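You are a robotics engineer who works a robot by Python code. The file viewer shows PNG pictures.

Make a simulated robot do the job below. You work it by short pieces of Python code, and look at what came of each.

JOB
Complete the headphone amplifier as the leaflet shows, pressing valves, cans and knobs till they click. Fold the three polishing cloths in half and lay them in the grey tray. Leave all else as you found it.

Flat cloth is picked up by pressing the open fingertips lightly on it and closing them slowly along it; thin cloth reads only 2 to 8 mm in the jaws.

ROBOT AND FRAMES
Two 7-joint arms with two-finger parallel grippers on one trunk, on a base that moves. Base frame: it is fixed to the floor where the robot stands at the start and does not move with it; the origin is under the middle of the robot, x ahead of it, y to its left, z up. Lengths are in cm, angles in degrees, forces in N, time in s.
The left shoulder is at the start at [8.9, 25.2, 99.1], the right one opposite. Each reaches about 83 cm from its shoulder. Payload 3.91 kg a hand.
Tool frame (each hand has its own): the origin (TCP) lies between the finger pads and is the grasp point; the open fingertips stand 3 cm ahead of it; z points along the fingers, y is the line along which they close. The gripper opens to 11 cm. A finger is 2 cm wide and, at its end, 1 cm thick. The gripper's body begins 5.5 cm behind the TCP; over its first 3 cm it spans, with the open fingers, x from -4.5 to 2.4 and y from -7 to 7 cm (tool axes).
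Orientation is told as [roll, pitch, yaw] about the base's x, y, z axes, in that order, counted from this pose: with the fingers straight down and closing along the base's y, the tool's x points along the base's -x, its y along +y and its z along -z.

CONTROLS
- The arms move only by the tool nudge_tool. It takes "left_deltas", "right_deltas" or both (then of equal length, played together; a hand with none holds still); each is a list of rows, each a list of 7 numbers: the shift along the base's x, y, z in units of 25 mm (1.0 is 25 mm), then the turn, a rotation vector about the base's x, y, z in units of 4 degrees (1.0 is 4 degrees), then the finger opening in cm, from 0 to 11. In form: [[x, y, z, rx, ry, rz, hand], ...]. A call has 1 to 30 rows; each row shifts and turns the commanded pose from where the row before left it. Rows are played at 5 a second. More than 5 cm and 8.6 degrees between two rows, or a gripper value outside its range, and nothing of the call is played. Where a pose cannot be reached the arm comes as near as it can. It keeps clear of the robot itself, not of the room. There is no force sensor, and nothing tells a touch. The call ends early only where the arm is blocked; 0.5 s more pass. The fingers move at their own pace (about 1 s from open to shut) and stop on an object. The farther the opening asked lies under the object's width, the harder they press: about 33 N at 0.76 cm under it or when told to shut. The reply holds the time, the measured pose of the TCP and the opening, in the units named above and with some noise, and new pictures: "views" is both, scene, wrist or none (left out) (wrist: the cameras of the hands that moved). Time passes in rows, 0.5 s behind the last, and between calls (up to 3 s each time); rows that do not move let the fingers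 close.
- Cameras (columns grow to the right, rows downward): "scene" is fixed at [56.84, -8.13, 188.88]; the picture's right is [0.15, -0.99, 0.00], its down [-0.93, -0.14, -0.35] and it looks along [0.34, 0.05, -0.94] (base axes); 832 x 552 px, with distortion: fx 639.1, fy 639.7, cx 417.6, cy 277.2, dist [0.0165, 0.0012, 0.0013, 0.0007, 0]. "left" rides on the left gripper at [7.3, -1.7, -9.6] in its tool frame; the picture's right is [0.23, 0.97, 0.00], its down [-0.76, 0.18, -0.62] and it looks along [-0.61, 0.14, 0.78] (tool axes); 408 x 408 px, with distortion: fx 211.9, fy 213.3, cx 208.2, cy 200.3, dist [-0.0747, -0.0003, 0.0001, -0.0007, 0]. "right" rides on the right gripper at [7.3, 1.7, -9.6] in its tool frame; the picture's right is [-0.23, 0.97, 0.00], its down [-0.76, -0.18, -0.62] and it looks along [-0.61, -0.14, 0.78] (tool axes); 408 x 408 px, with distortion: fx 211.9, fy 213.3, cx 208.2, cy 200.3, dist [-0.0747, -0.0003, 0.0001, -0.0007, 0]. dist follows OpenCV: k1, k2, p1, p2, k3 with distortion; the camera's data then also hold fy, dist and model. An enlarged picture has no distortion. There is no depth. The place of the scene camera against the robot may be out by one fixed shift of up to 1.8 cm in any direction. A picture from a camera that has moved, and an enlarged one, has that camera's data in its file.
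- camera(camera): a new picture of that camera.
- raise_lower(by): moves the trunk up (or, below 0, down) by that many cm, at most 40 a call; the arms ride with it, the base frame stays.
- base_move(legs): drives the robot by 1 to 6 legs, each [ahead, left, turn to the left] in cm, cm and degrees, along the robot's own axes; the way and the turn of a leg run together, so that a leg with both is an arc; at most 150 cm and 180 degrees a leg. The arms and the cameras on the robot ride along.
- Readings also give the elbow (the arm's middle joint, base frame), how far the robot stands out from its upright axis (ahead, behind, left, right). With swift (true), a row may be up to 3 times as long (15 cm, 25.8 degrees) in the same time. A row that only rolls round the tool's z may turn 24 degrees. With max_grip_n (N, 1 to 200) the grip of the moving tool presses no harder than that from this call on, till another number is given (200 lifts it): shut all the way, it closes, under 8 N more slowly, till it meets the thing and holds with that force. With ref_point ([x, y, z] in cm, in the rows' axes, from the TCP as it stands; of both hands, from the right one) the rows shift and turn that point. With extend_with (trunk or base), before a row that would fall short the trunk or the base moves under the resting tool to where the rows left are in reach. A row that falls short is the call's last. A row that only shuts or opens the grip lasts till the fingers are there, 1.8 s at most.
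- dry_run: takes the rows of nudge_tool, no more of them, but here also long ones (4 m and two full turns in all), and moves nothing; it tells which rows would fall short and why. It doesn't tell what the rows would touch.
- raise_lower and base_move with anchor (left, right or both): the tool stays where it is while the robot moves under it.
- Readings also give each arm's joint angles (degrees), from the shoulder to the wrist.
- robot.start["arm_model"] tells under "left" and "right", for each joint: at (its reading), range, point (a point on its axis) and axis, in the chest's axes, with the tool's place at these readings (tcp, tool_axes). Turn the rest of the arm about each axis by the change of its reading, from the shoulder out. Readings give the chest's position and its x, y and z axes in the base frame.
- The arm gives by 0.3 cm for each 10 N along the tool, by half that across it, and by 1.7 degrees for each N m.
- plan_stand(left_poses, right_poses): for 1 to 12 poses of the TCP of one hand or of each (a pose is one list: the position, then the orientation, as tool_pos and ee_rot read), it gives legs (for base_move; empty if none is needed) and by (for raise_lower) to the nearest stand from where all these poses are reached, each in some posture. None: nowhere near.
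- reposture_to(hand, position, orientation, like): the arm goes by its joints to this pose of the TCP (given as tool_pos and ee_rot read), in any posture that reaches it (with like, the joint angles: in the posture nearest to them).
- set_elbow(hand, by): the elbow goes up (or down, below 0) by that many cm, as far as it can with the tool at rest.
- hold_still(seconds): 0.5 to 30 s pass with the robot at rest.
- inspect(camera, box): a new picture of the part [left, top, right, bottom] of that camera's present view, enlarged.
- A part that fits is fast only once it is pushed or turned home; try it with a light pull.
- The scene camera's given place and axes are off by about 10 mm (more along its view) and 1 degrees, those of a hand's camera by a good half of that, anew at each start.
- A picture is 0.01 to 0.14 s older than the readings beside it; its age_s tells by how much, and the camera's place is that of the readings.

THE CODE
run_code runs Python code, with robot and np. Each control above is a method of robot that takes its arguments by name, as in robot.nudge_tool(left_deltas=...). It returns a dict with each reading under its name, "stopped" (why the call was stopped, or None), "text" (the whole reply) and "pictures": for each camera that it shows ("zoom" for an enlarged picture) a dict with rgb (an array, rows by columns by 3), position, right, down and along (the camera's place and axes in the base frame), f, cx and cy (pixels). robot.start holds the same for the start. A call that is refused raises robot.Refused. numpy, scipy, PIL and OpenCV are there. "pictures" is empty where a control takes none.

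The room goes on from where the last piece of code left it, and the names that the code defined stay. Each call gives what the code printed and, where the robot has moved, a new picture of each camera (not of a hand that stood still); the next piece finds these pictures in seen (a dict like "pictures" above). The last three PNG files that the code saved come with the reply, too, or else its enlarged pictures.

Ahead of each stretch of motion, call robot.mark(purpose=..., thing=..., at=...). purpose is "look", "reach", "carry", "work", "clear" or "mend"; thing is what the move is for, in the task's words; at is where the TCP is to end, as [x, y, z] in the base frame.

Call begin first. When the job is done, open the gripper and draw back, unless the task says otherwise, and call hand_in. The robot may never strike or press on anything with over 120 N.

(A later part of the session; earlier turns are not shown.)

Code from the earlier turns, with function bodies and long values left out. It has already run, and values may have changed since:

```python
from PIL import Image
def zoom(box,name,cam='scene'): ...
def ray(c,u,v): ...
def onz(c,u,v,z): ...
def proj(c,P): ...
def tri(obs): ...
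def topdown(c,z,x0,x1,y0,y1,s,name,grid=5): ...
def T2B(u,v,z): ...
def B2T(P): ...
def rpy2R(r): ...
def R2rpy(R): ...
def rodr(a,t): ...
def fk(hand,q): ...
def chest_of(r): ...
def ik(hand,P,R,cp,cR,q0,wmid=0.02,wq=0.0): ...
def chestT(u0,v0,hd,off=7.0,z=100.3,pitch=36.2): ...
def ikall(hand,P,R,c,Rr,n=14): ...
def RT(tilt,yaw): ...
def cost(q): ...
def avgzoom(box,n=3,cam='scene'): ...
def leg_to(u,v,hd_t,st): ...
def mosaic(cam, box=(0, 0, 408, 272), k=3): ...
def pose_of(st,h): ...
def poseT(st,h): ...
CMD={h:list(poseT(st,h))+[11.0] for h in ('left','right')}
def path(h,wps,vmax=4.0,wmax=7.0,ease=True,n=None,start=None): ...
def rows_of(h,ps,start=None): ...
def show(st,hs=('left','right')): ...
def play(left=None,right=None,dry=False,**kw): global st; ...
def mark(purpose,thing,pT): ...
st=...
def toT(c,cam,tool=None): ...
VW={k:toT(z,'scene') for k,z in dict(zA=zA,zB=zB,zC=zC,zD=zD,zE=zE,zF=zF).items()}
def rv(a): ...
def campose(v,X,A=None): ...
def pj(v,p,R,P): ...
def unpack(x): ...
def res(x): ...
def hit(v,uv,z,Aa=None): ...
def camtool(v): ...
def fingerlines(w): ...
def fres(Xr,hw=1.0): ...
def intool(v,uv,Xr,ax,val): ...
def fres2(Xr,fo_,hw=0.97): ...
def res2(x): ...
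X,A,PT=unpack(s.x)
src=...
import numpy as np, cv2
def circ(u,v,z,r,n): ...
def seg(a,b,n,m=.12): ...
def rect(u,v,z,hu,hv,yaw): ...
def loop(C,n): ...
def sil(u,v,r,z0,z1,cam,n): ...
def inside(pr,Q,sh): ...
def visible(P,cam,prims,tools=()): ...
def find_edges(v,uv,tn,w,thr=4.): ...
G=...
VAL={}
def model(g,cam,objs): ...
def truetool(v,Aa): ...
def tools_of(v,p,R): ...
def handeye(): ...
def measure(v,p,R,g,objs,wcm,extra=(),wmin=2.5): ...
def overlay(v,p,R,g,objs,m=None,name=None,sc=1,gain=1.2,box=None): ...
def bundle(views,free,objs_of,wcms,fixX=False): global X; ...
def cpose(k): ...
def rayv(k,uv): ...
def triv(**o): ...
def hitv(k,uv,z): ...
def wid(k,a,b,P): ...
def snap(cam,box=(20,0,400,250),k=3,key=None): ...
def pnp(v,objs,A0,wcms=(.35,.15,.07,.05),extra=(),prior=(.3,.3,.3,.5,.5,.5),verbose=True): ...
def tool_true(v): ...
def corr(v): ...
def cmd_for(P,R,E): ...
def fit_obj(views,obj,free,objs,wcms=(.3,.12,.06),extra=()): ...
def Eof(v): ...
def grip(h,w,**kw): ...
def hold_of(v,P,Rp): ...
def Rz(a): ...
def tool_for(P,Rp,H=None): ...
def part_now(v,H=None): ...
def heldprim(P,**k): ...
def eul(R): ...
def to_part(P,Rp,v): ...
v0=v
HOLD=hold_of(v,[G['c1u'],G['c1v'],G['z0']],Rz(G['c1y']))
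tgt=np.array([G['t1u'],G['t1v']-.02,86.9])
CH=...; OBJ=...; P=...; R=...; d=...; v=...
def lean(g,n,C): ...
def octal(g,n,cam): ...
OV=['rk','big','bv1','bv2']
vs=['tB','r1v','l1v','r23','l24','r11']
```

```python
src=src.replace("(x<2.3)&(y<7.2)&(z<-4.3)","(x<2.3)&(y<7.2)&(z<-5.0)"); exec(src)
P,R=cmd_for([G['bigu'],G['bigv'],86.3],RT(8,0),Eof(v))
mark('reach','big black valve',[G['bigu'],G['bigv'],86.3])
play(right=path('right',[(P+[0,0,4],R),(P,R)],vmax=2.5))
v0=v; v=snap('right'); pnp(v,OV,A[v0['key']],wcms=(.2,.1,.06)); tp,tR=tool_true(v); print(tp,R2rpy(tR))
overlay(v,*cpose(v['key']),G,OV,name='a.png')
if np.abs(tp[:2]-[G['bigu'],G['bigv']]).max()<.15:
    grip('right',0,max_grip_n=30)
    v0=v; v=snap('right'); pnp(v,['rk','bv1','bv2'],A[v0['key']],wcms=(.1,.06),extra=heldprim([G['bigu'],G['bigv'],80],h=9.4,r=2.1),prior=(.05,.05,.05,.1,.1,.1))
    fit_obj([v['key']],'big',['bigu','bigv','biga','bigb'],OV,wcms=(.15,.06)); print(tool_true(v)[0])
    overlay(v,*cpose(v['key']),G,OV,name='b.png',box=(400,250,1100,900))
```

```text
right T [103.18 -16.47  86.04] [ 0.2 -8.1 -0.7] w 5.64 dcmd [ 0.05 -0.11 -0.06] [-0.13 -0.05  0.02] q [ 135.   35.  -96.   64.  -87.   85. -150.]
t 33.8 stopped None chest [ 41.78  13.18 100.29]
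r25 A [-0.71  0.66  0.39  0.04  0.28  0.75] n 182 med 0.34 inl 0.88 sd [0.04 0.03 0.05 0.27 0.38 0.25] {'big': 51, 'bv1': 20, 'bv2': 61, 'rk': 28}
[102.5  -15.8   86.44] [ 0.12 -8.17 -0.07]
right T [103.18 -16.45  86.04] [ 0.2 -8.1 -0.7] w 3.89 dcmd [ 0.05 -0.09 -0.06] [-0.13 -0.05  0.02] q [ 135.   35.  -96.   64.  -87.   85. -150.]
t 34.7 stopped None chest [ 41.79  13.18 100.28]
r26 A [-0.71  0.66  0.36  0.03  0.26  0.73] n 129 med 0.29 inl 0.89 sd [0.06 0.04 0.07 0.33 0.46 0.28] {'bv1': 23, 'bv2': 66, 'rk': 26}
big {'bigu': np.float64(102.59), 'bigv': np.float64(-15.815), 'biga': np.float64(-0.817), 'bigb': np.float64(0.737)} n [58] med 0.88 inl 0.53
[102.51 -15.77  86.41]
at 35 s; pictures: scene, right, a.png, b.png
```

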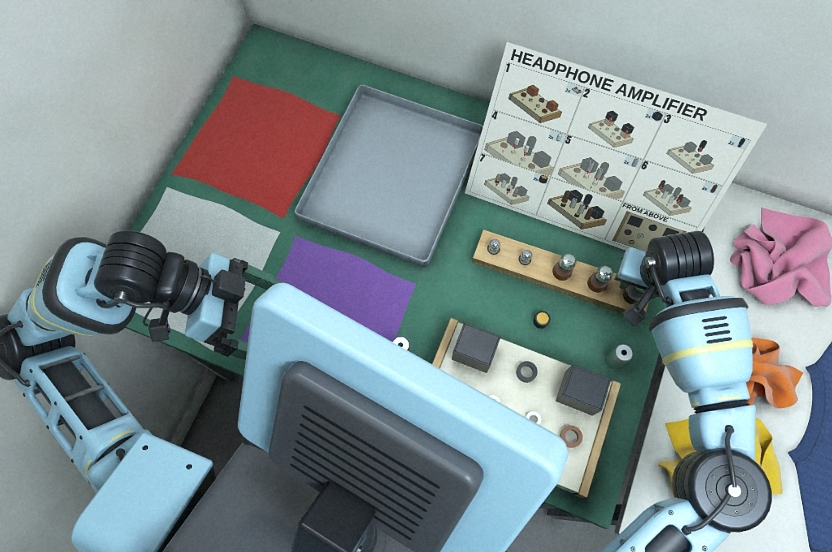

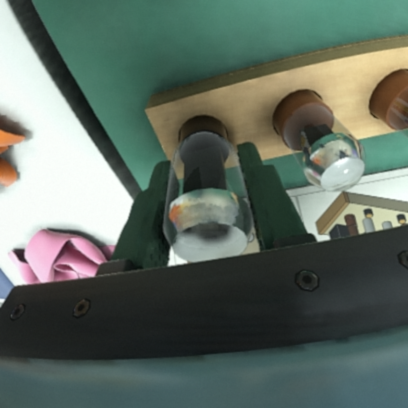

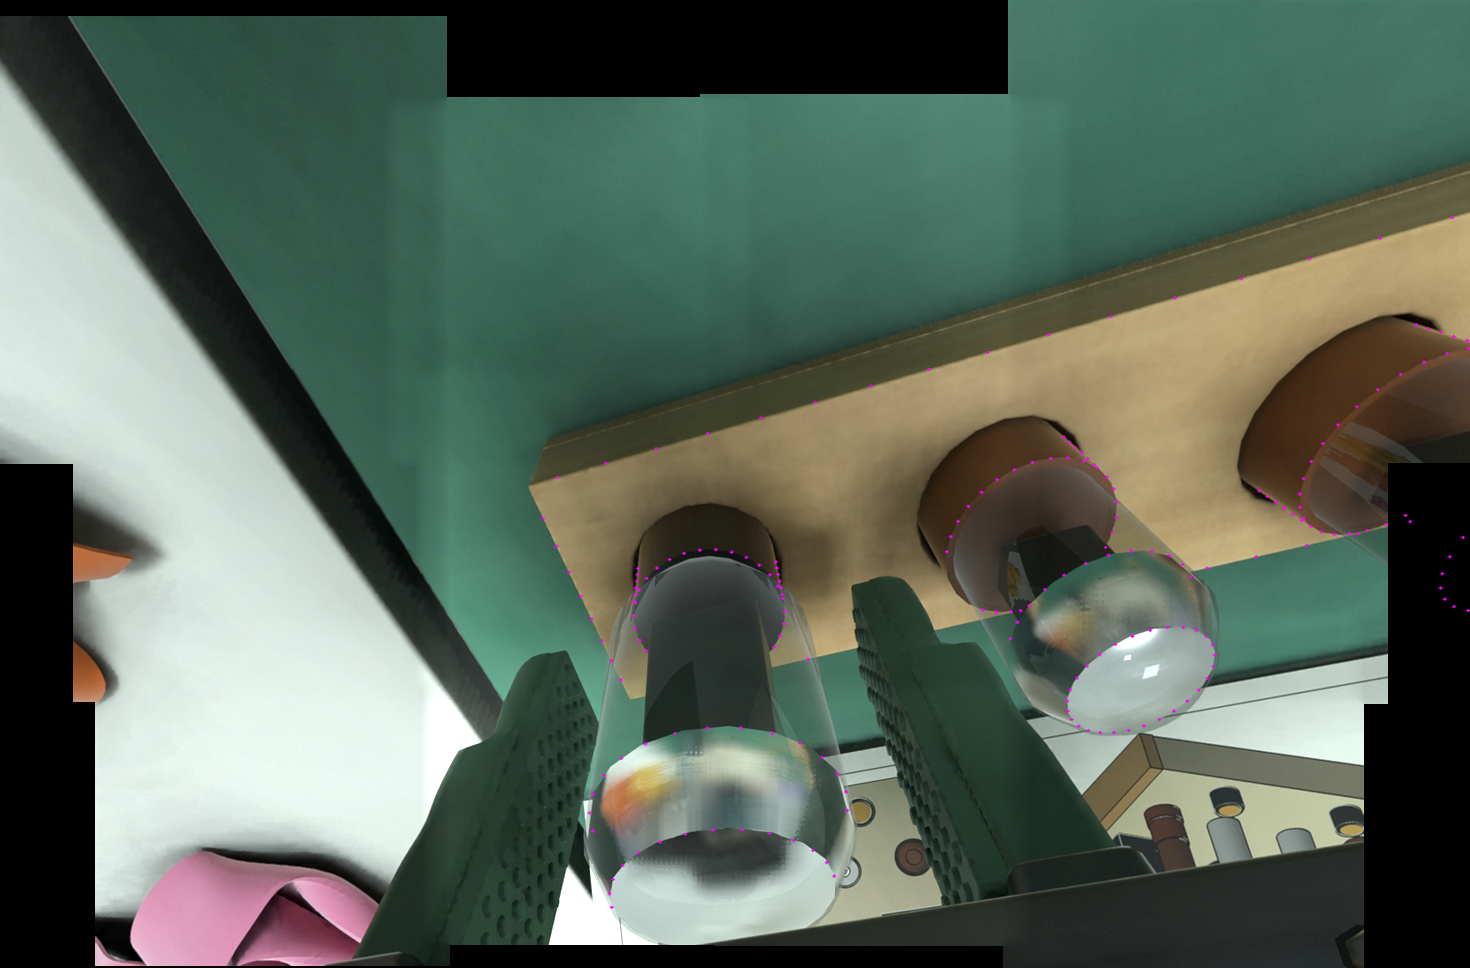

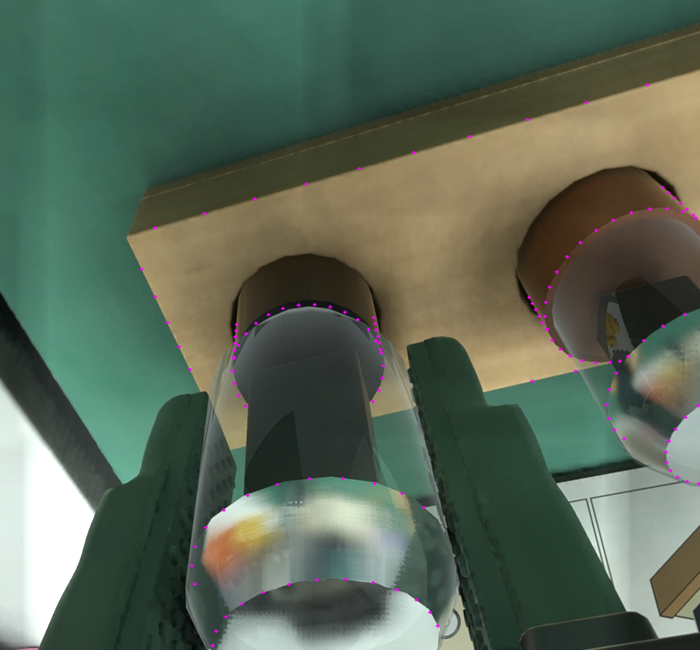

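```python
G.update(bigu=102.5,bigv=-15.78,biga=0.01,bigb=0.01)
def Rlean(n): return rv([-G[n+'b'],G[n+'a'],0])
def setpart(n,Pp,Rp):
    ax=Rp[:,2]; G.update({n+'u':Pp[0],n+'v':Pp[1],n+'z':Pp[2],n+'a':np.degrees(ax[0])+1e-3,n+'b':np.degrees(ax[1])+1e-3})
HOLD=hold_of(v,[G['bigu'],G['bigv'],G['bigz']],Rlean('big')); print(HOLD[0])
Ech=(np.array([-.47,.1,.22]),rv([-.35,-.2,.6]))
tgt=np.array([G['sBigu'],G['sBigv'],89.8]); P,R=cmd_for(*tool_for(tgt,np.eye(3)),Ech); p0=CMD['right'][0]
mark('carry','big black valve',P-[0,0,2.8])
play(right=path('right',[(p0+[0,0,3.5],None)],vmax=1.8,ease=False)+path('right',[(p0+[-1.5,0,7.5],None),(p0+[-8,5,10],R),(P+[4,-.5,2],R),(P,R)],start=[p0+[0,0,3.5],CMD['right'][1],0],vmax=3.5))
v=snap('right'); ex=heldprim(tgt-[0,0,4],h=11,r=2.1)
pnp(v,CH,A['r1'],extra=ex); Pp,Rp=part_now(v); print(Pp,eul(Rp)); setpart('big',Pp,Rp)
vl=snap('left',(140,80,240,190),k=8); pnp(vl,CH+['can1'],A['l12'],extra=ex,prior=(.05,.05,.05,.1,.1,.1))
overlay(v,*cpose(v['key']),G,CH+['big'],name='a.png'); overlay(vl,*cpose(vl['key']),G,CH+['big'],name='b.png')
```

```text
[ 0.56 -0.02  3.82]
right T [82.52 -2.72 93.43] [ 0.5 -7.9 -0.7] w 3.89 dcmd [-0.05 -0.06 -0.02] [0.01 0.12 0.04] q [ 147.   41.  -91.  114.  -78.   92. -105.]
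t 37.5 stopped None chest [ 41.78  13.18 100.32]
r27 A [-0.52  0.13  0.18 -0.37 -0.29  0.77] n 327 med 0.25 inl 0.83 sd [0.08 0.05 0.05 0.26 0.46 0.09] {'c1': 39, 'c2': 38, 'sB1': 20, 'sB1b': 3, 'sB2': 57, 'sB2b': 5, 'sBig': 8, 'sBigb': 6, 'sW1': 30, 'sW1b': 1, 'sW2': 60, 'sW2b': 5}
[82.05 -2.63 89.77] [-0.15 -0.38  0.05]
l28 A [ 0.42 -0.14 -0.03  0.13 -0.2   0.05] n 464 med 0.28 inl 0.90 sd [0.15 0.14 0.17 0.15 0.25 0.14] {'c1': 45, 'c2': 40, 'can1': 28, 'p1': 12, 'p2': 11, 'sB1': 58, 'sB1b': 7, 'sB2': 56, 'sB2b': 6, 'sBig': 23, 'sBigb': 3, 'sW1': 60, 'sW1b': 4, 'sW2': 60, 'sW2b': 4}
at 38 s; pictures: scene, right, a.png, b.png
```

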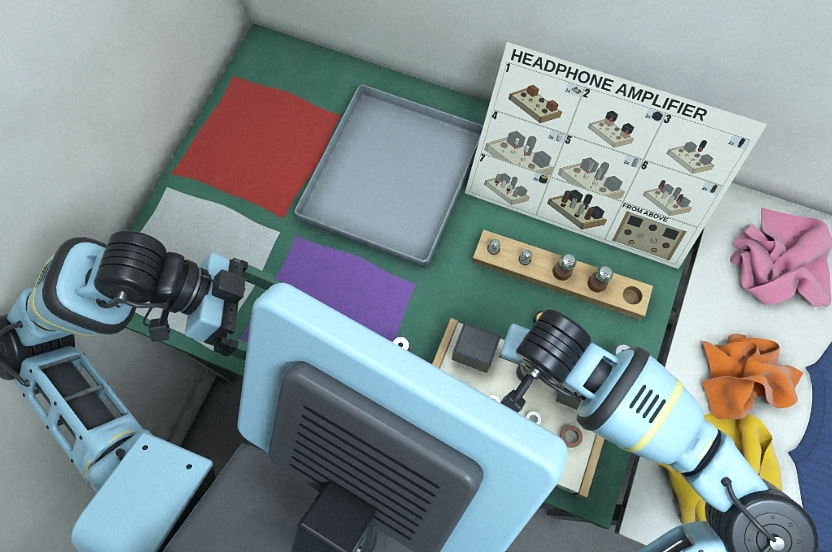

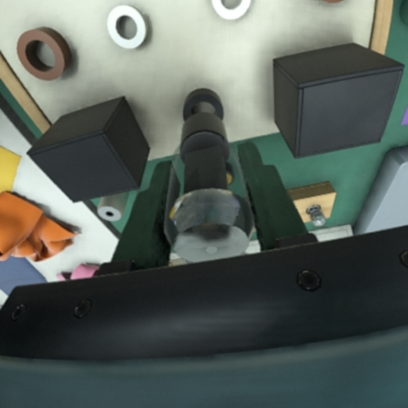

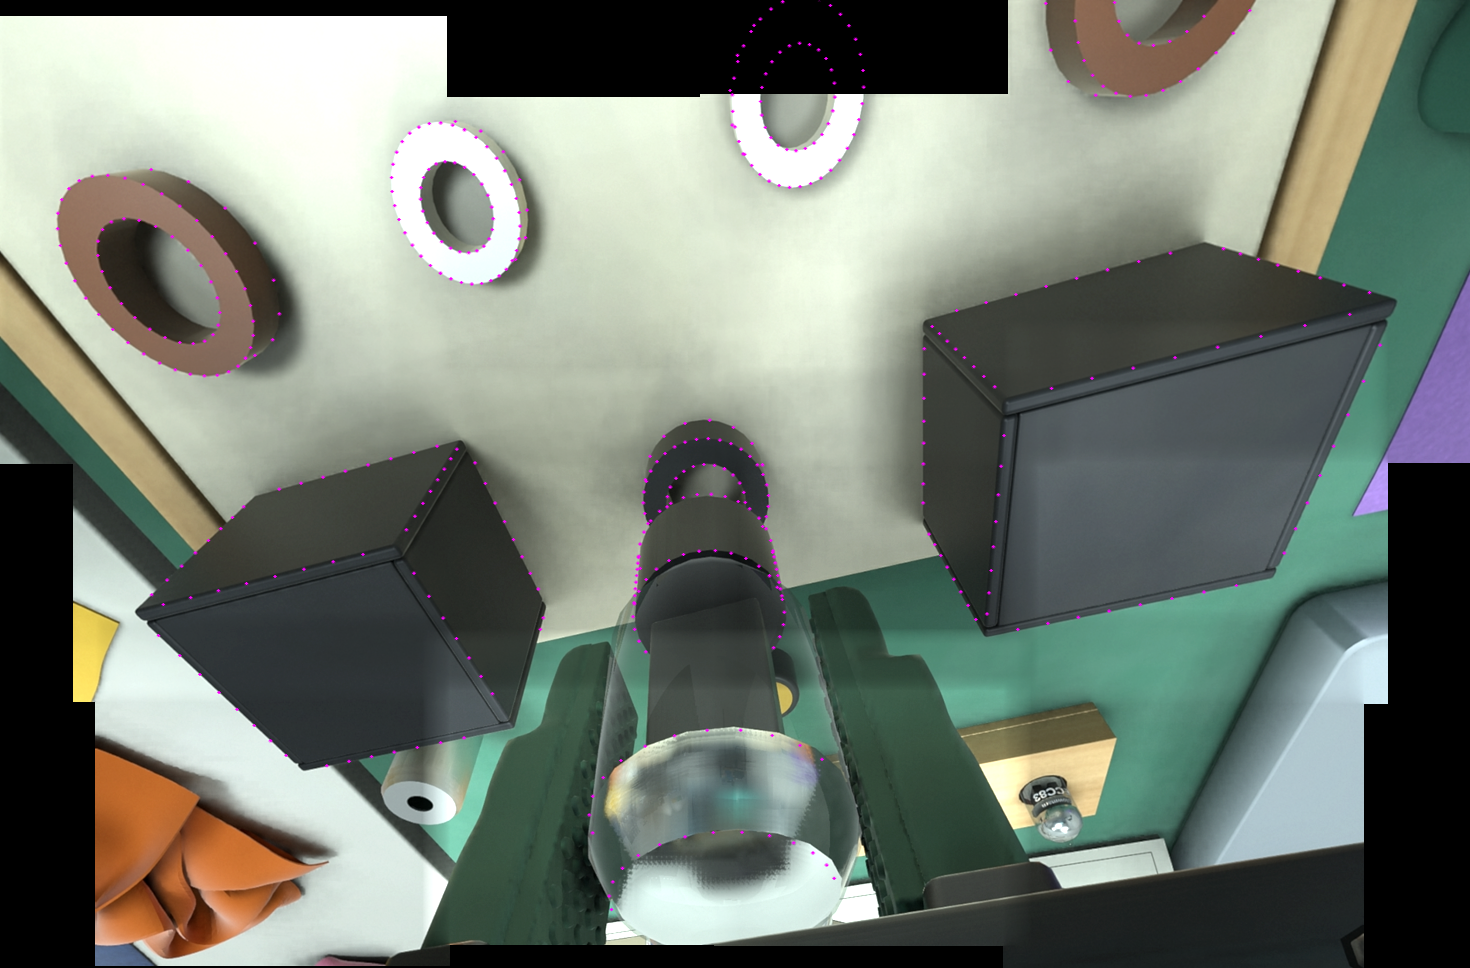

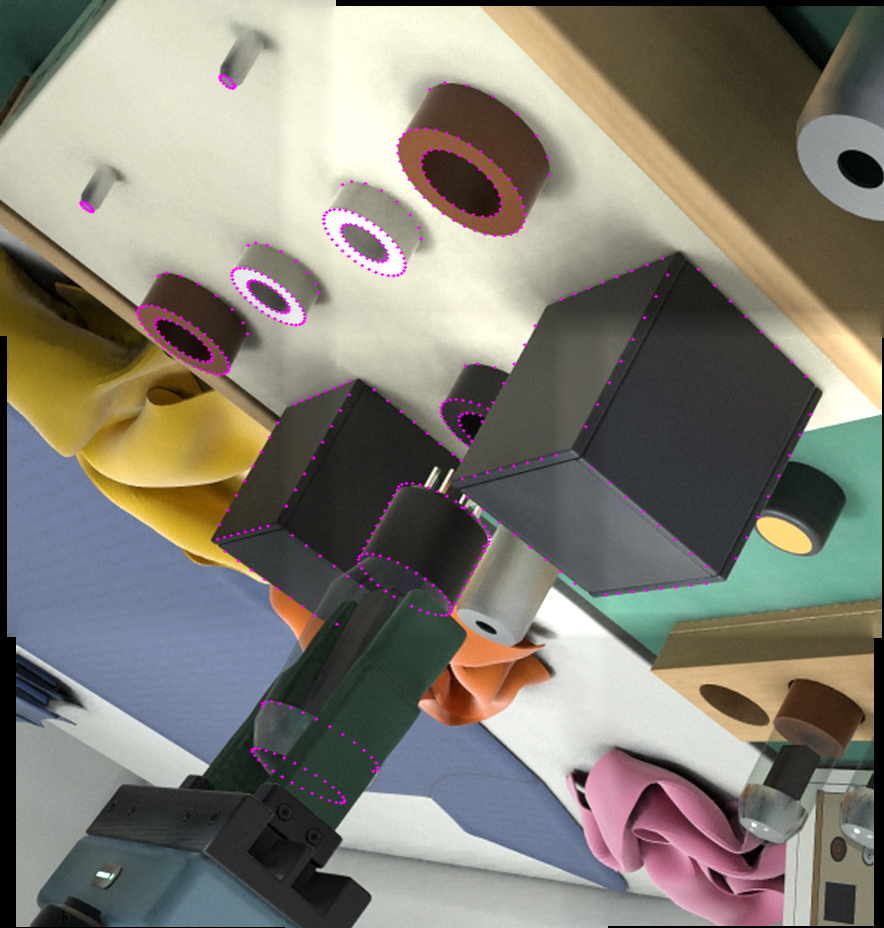

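```python
vz=snap('left',(172,118,208,150),k=11); A[vz['key']]=A[vl['key']]
v2=snap('right',(165,80,245,160),k=6); A[v2['key']]=A[v['key']]
OB=CH+['big']
fit_obj([v['key'],v2['key'],vl['key'],vz['key']],'big',['bigu','bigv','bigz','biga','bigb','hb'],OB,wcms=(.06,.05))
overlay(v2,*cpose(v2['key']),G,OB,name='a.png',sc=2,gain=1.6); overlay(vz,*cpose(vz['key']),G,OB,name='b.png',sc=2,gain=1.8)
print(G['sBigu'],G['sBigv'])
```

```text
big {'bigu': np.float64(82.069), 'bigv': np.float64(-2.589), 'bigz': np.float64(89.761), 'biga': np.float64(-0.53), 'bigb': np.float64(0.531), 'hb': np.float64(2.444)} n [80, 50, 76, 51] med 0.53 inl 0.74
82.09001844535744 -2.562343125038271
at 38 s; pictures: a.png, b.png
```

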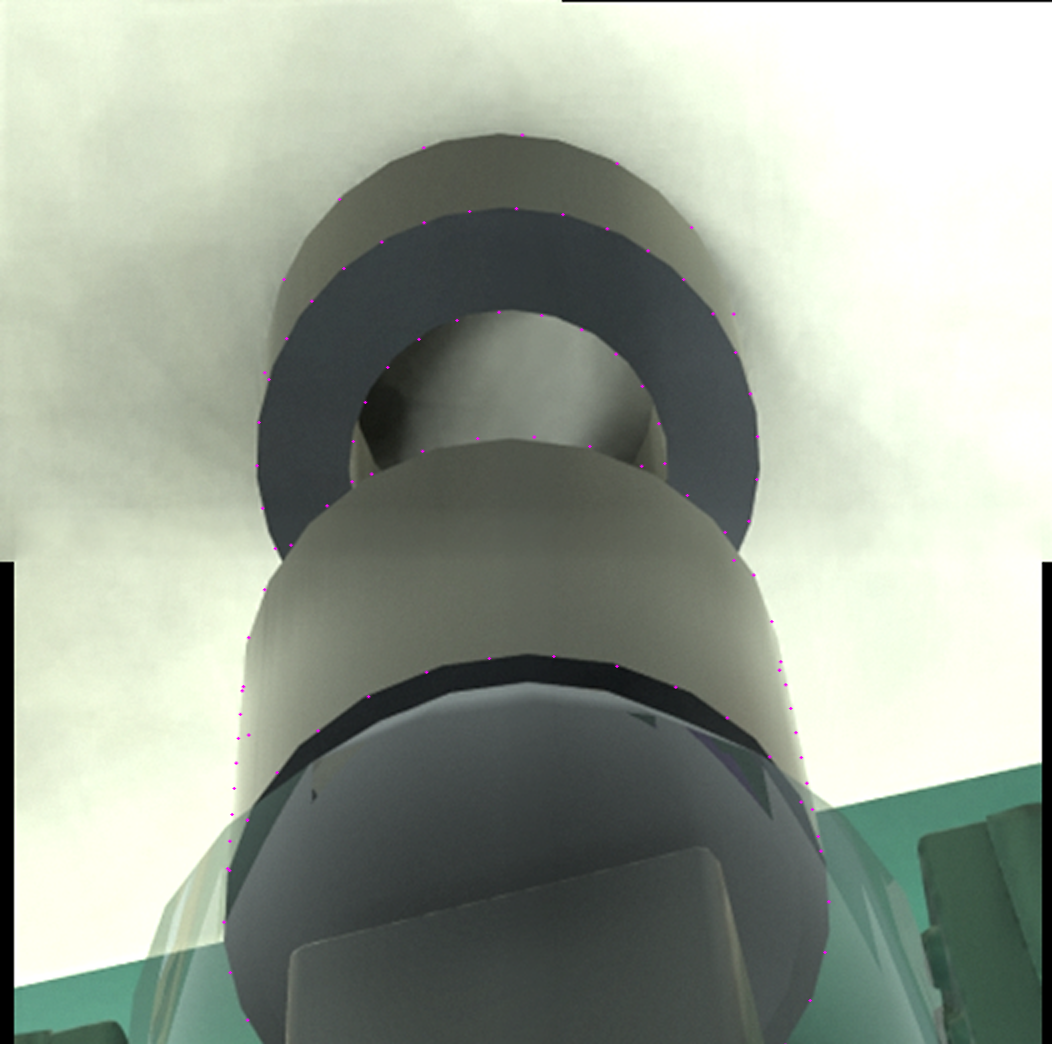

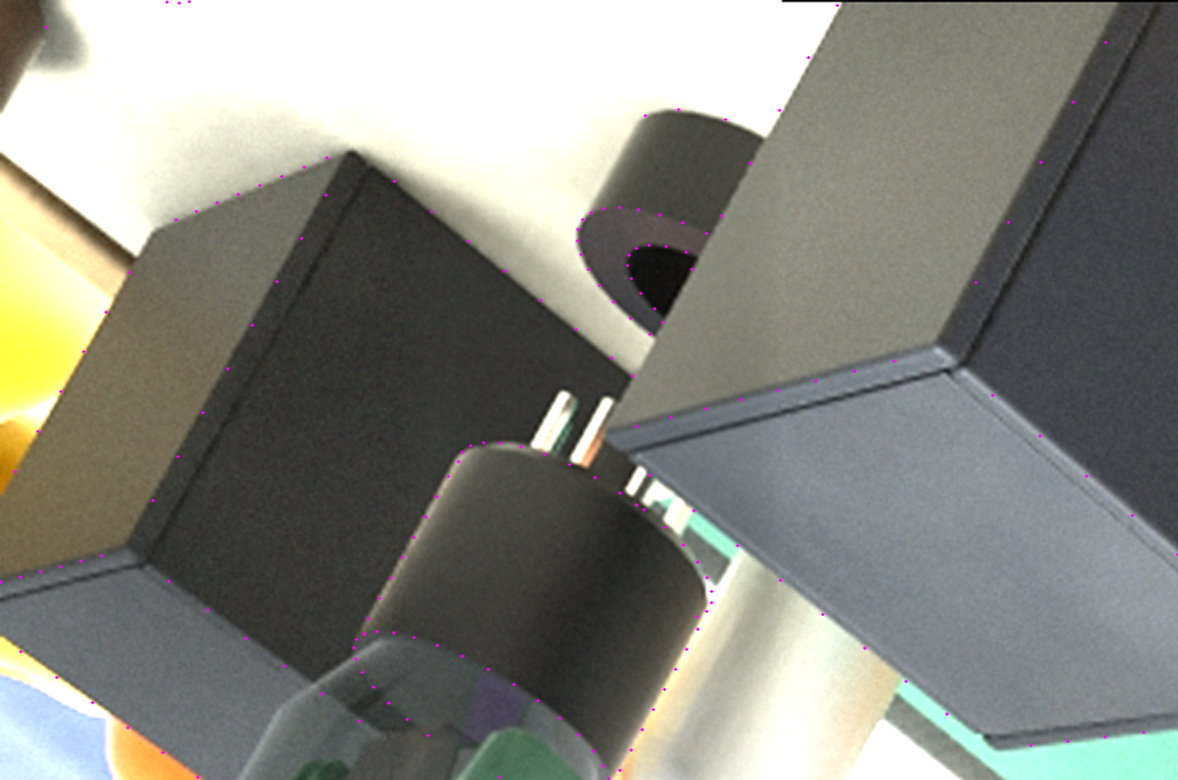

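```python
HOLD=hold_of(v,[G['bigu'],G['bigv'],G['bigz']],Rlean('big')); print(HOLD[0])
def check(n,objs,tgt,h,r,dz=0,fit=('u','v','z'),box=(20,0,400,250),name='a.png',crop=(450,250,1000,750)):
    global v
    v0=v; v=snap('right',box); pnp(v,objs,A[v0['key']],wcms=(.2,.1,.06,.05),extra=heldprim(np.array(tgt)+[0,0,dz],h=h,r=r),prior=(.15,.15,.15,.3,.3,.3))
    Pp,Rp=part_now(v); print('part by hold',Pp,'lean',np.degrees(Rp[:2,2])); setpart(n,Pp,Rp)
    if fit: fit_obj([v['key']],n,[n+k for k in fit],objs+[n],wcms=(.1,.06))
    overlay(v,*cpose(v['key']),G,objs+[n],name=name,box=crop and tuple(2*c for c in crop),sc=2 if crop else 1,gain=1.4)
    return Pp,Rp
tgt=np.array([G['sBigu'],G['sBigv'],87.45]); P,R=to_part(tgt,np.eye(3),v)
mark('work','big black valve',P-[0,0,.7])
play(right=path('right',[(P+[0,0,1.2],R),(P,R)],vmax=.8))
Pp,Rp=check('big',CH,tgt,11,2.1,-4)
```

```text
[0.55 0.02 3.83]
right T [82.57 -2.72 91.35] [ 1.  -7.7 -0.8] w 3.89 dcmd [-0.05 -0.05  0.22] [-0.02 -0.21  0.01] q [ 146.   42.  -93.  116.  -80.   89. -105.]
t 38.6 stopped None chest [ 41.71  13.14 100.37]
r31 A [-0.51  0.14  0.21 -0.35 -0.21  0.78] n 299 med 0.29 inl 0.85 sd [0.06 0.04 0.04 0.23 0.42 0.09] {'c1': 41, 'c2': 37, 'sB1': 19, 'sB1b': 3, 'sB2': 49, 'sB2b': 5, 'sW1': 31, 'sW1b': 3, 'sW2': 60, 'sW2b': 6}
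part by hold [82.1  -2.56 87.71] lean [-0.22  0.02]
big {'bigu': np.float64(82.102), 'bigv': np.float64(-2.565), 'bigz': np.float64(87.71)} n [80] med 0.30 inl 0.91
at 39 s; pictures: scene, right, a.png
```

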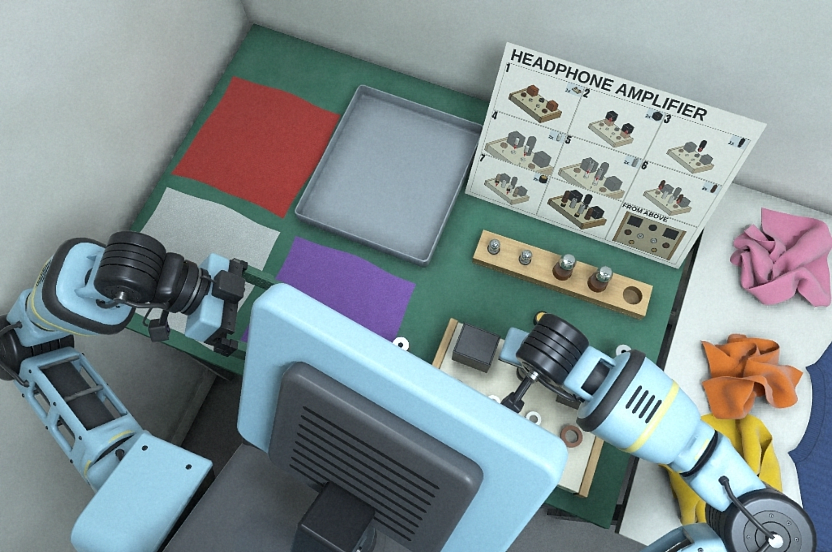

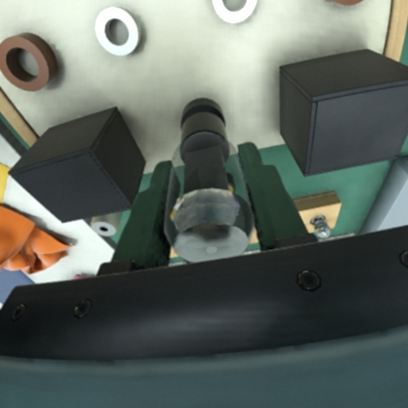

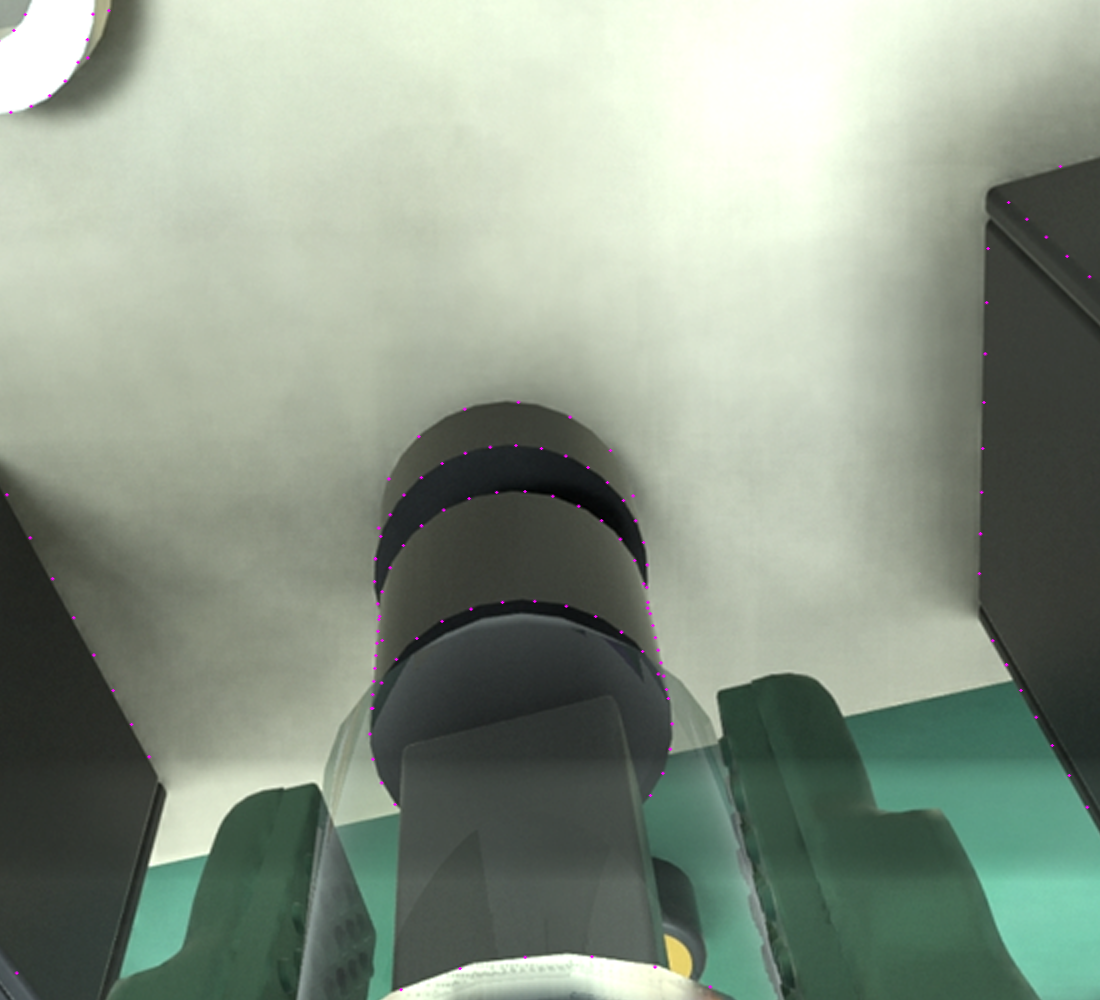

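```python
def oncyl(k,uv,u,v_,r):
    p,d=rayv(k,uv); o=p[:2]-[u,v_]; a=d[:2]@d[:2]; b=o@d[:2]; c=o@o-r*r; D=b*b-a*c
    t=(-b-np.sqrt(max(D,0)))/a; return p+t*d,D>0,np.abs(np.cross(np.r_[o,0],np.r_[d[:2],0])[2])/np.sqrt(a)
for uv in [(566,391),(608,398),(531,447)]: print(oncyl(vz['key'],np.array(uv)/2,82.08,-2.61,.87))
vz2=snap('left',(172,112,208,144),k=11); A[vz2['key']]=A[vl['key']]
overlay(vz2,*cpose(vz2['key']),G,OB,name='b.png',sc=2,gain=1.8)
```

```text
(array([81.23, -2.9 , 86.05]), np.False_, np.float64(0.8946667311478735))
(array([81.4 , -2.07, 86.15]), np.True_, np.float64(0.4619543607136232))
(array([81.2 , -2.91, 86.81]), np.False_, np.float64(0.932507275274655))
at 39 s; pictures: b.png
```

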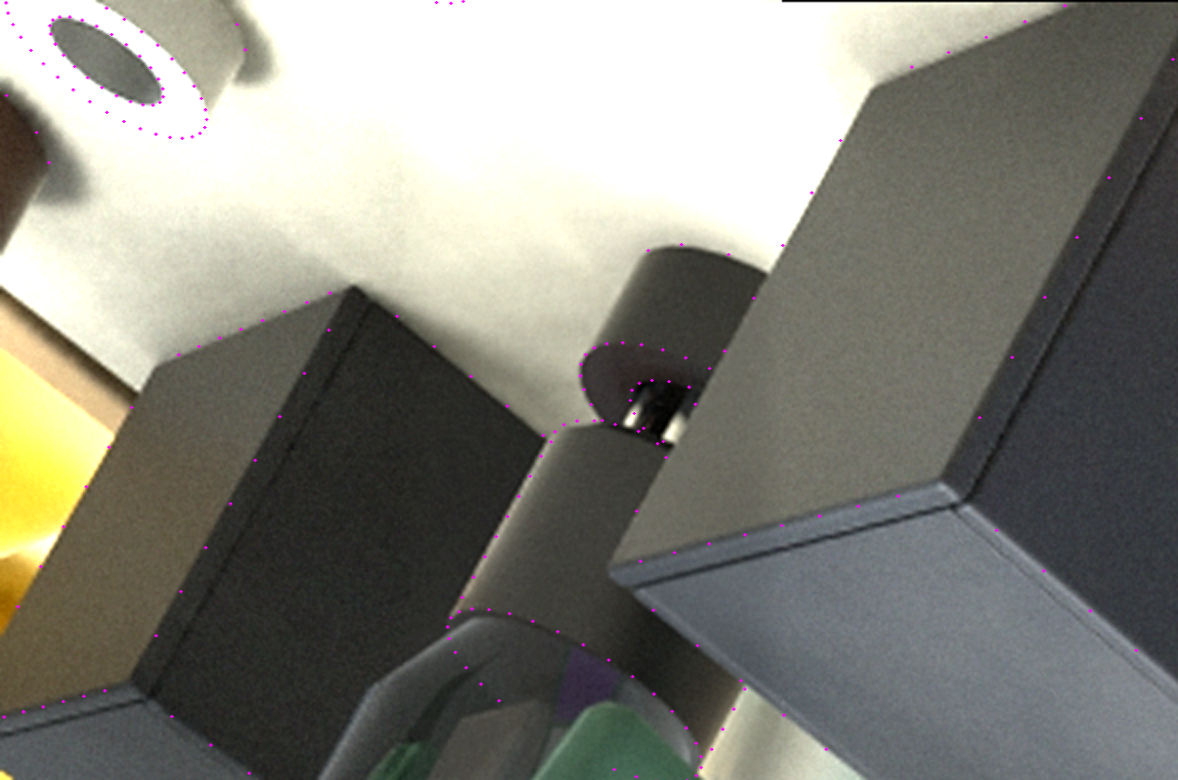

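```python
P,R,_=CMD['right']; P=P-[0,0,1.45]
mark('work','big black valve',P+[0,0,.8])
play(right=path('right',[(P,R)],vmax=.4,ease=False))
Pp,Rp=check('big',CH,[G['sBigu'],G['sBigv'],87],11,2.1,-4)
print('seated would be',G['zc']+G['hB']+G['hb'])
```

```text
right T [82.55 -2.71 90.52] [ 1.  -7.8 -0.8] w 3.89 dcmd [-0.07 -0.05  0.84] [-0.03 -0.31  0.01] q [ 145.   42.  -94.  116.  -81.   89. -105.]
t 39.6 stopped None chest [ 41.65  13.18 100.39]
r33 A [-0.5   0.14  0.22 -0.36 -0.08  0.77] n 279 med 0.29 inl 0.86 sd [0.06 0.04 0.05 0.24 0.49 0.1 ] {'c1': 44, 'c2': 32, 'sB1': 18, 'sB1b': 3, 'sB2': 39, 'sB2b': 5, 'sW1': 31, 'sW1b': 2, 'sW2': 60, 'sW2b': 6}
part by hold [82.11 -2.56 86.9 ] lean [-0.18  0.05]
big {'bigu': np.float64(82.1), 'bigv': np.float64(-2.561), 'bigz': np.float64(86.91)} n [81] med 0.39 inl 0.91
seated would be 86.78236125030283
at 40 s; pictures: scene, right, a.png
```

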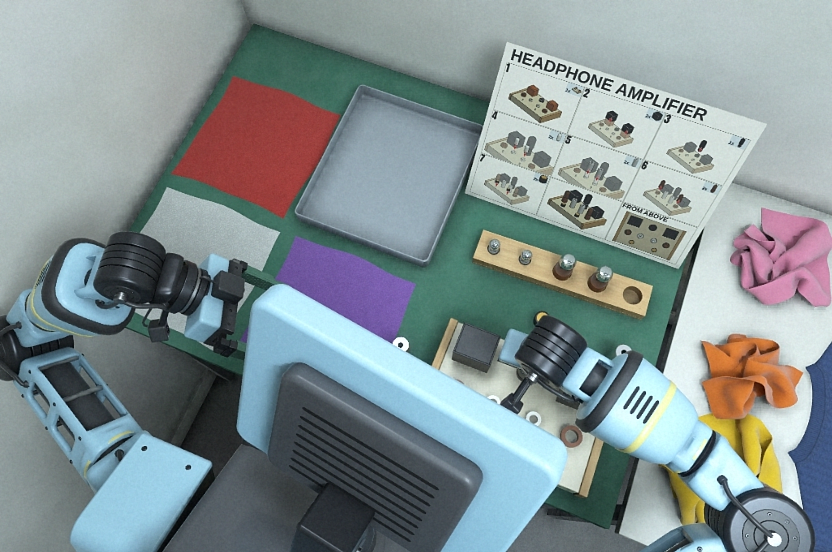

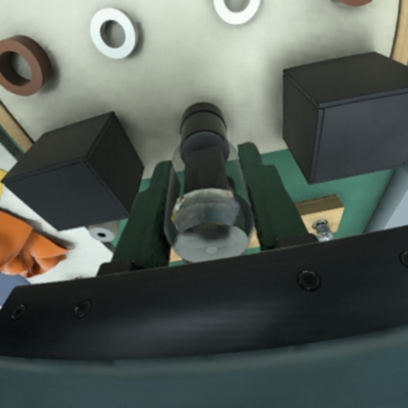

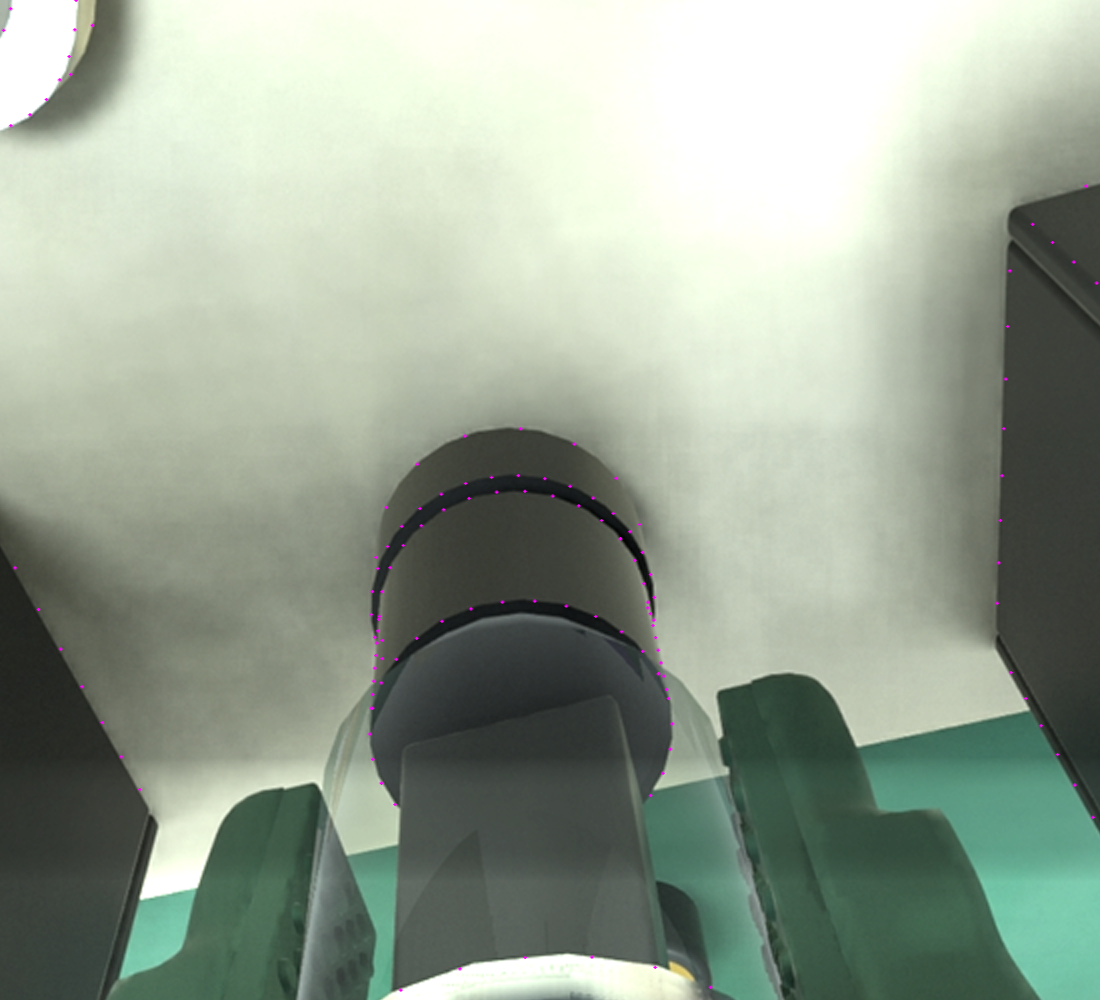

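```python
P,R,_=CMD['right']; P=P-[0,0,.45]
play(right=[[P,R,0]])
Pp,Rp=check('big',CH,[G['sBigu'],G['sBigv'],87],11,2.1,-4)
vl=snap('left',(140,80,240,190),k=6); pnp(vl,CH+['can1'],A['l28'],extra=ex,prior=(.1,.1,.1,.2,.2,.2))
vz2=snap('left',(176,114,204,142),k=13); A[vz2['key']]=A[vl['key']]
overlay(vz2,*cpose(vz2['key']),G,[],name='b.png',sc=2,gain=2.2) if False else Image.fromarray(cv2.resize(np.clip(vz2['rgb']*2.0,0,255).astype(np.uint8),None,fx=2,fy=2,interpolation=cv2.INTER_CUBIC)).save('b.png')
```

```text
right T [82.55 -2.71 90.52] [ 0.9 -7.8 -0.8] w 3.89 dcmd [-0.07 -0.05  1.29] [-0.13 -0.31 -0.  ] q [ 144.   42.  -94.  116.  -81.   89. -105.]
t 40.0 stopped None chest [ 41.61  13.17 100.39]
r34 A [-0.51  0.14  0.22 -0.36 -0.15  0.77] n 277 med 0.30 inl 0.84 sd [0.06 0.04 0.04 0.23 0.46 0.1 ] {'c1': 37, 'c2': 33, 'sB1': 18, 'sB1b': 3, 'sB2': 39, 'sB2b': 5, 'sW1': 31, 'sW1b': 2, 'sW2': 60, 'sW2b': 6}
part by hold [82.1  -2.56 86.91] lean [-0.3   0.08]
big {'bigu': np.float64(82.092), 'bigv': np.float64(-2.559), 'bigz': np.float64(86.916)} n [80] med 0.39 inl 0.90
l35 A [ 0.41 -0.11 -0.03  0.14 -0.21  0.08] n 464 med 0.23 inl 0.91 sd [0.19 0.16 0.22 0.19 0.34 0.18] {'c1': 53, 'c2': 39, 'can1': 30, 'p1': 12, 'p2': 14, 'sB1': 58, 'sB1b': 8, 'sB2': 57, 'sB2b': 8, 'sBig': 11, 'sBigb': 3, 'sW1': 60, 'sW1b': 6, 'sW2': 60, 'sW2b': 4}
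at 40 s; pictures: scene, a.png, b.png
```

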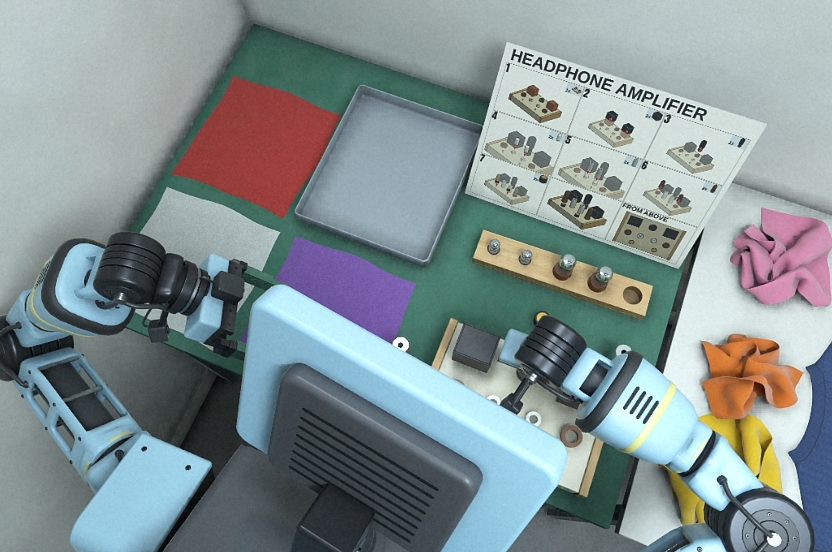

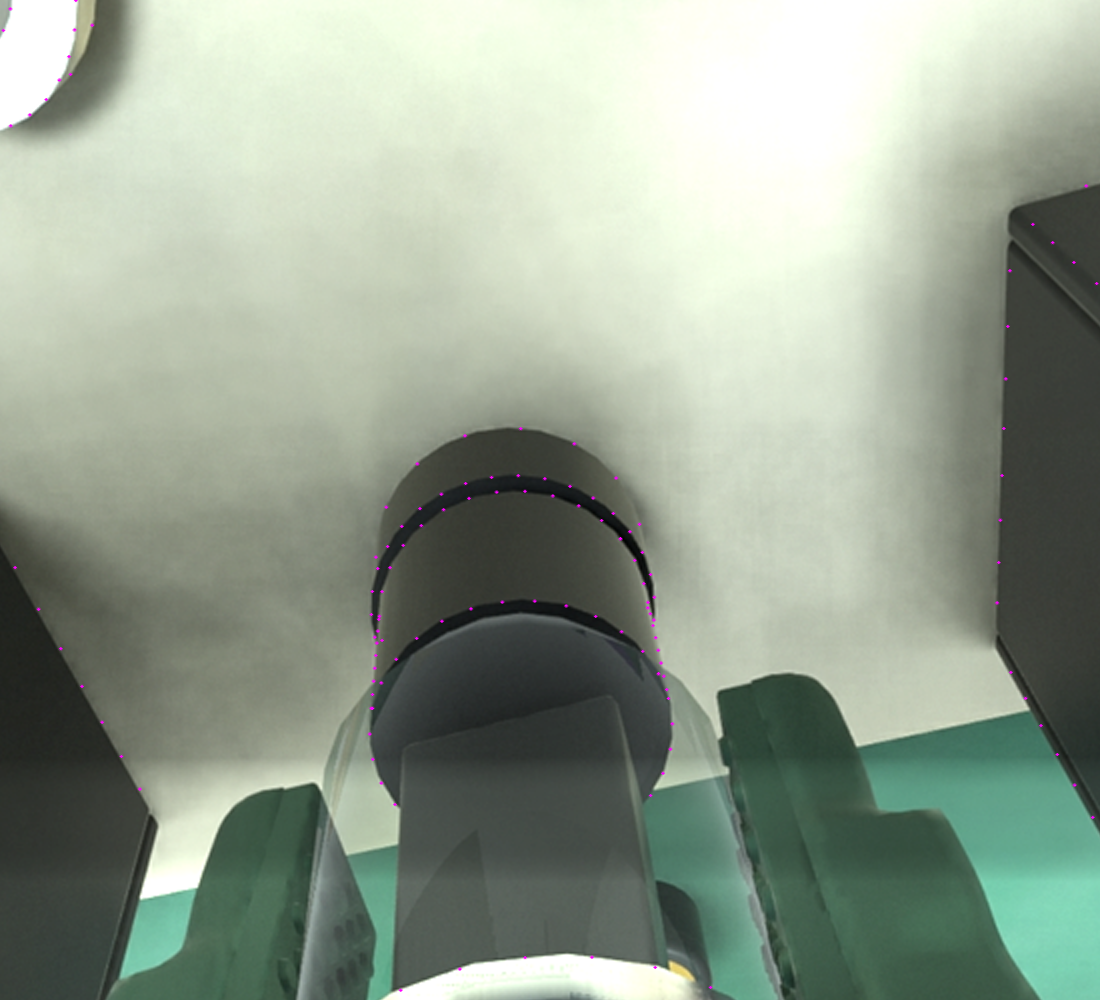

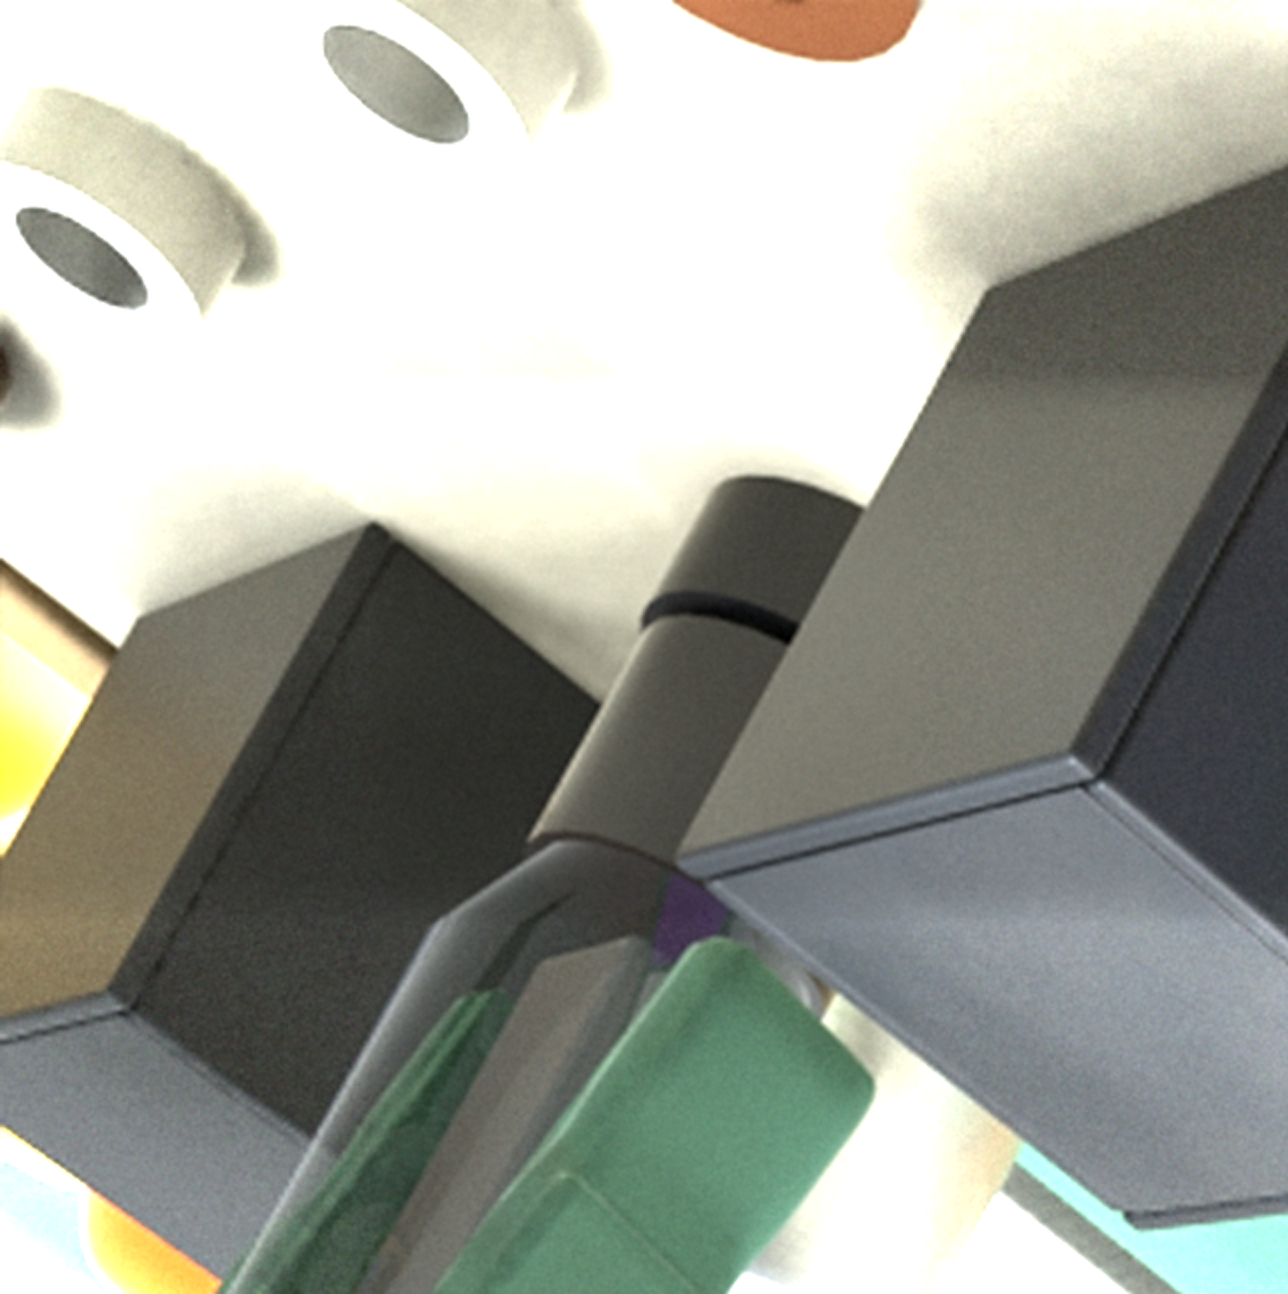

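```python
P,R,_=CMD['right']; P=P+[0,0,1.29+.27]
mark('work','big black valve, light pull',P)
play(right=path('right',[(P,R)],vmax=.8,ease=False))
Pp,Rp=check('big',CH,[G['sBigu'],G['sBigv'],87],11,2.1,-4)
```

```text
right T [82.59 -2.7  90.53] [ 0.9 -7.5 -0.8] w 3.89 dcmd [-0.04 -0.04 -0.26] [-0.12 -0.01 -0.  ] q [ 145.   42.  -93.  116.  -81.   89. -105.]
t 40.7 stopped None chest [ 41.8   13.15 100.37]
r37 A [-0.49  0.13  0.22 -0.33 -0.11  0.76] n 280 med 0.32 inl 0.84 sd [0.06 0.04 0.05 0.24 0.48 0.1 ] {'c1': 41, 'c2': 32, 'sB1': 16, 'sB1b': 3, 'sB2': 39, 'sB2b': 5, 'sW1': 31, 'sW1b': 2, 'sW2': 60, 'sW2b': 6}
part by hold [82.12 -2.56 86.9 ] lean [0.09 0.1 ]
big {'bigu': np.float64(82.114), 'bigv': np.float64(-2.558), 'bigz': np.float64(86.912)} n [80] med 0.41 inl 0.91
at 41 s; pictures: scene, a.png
```

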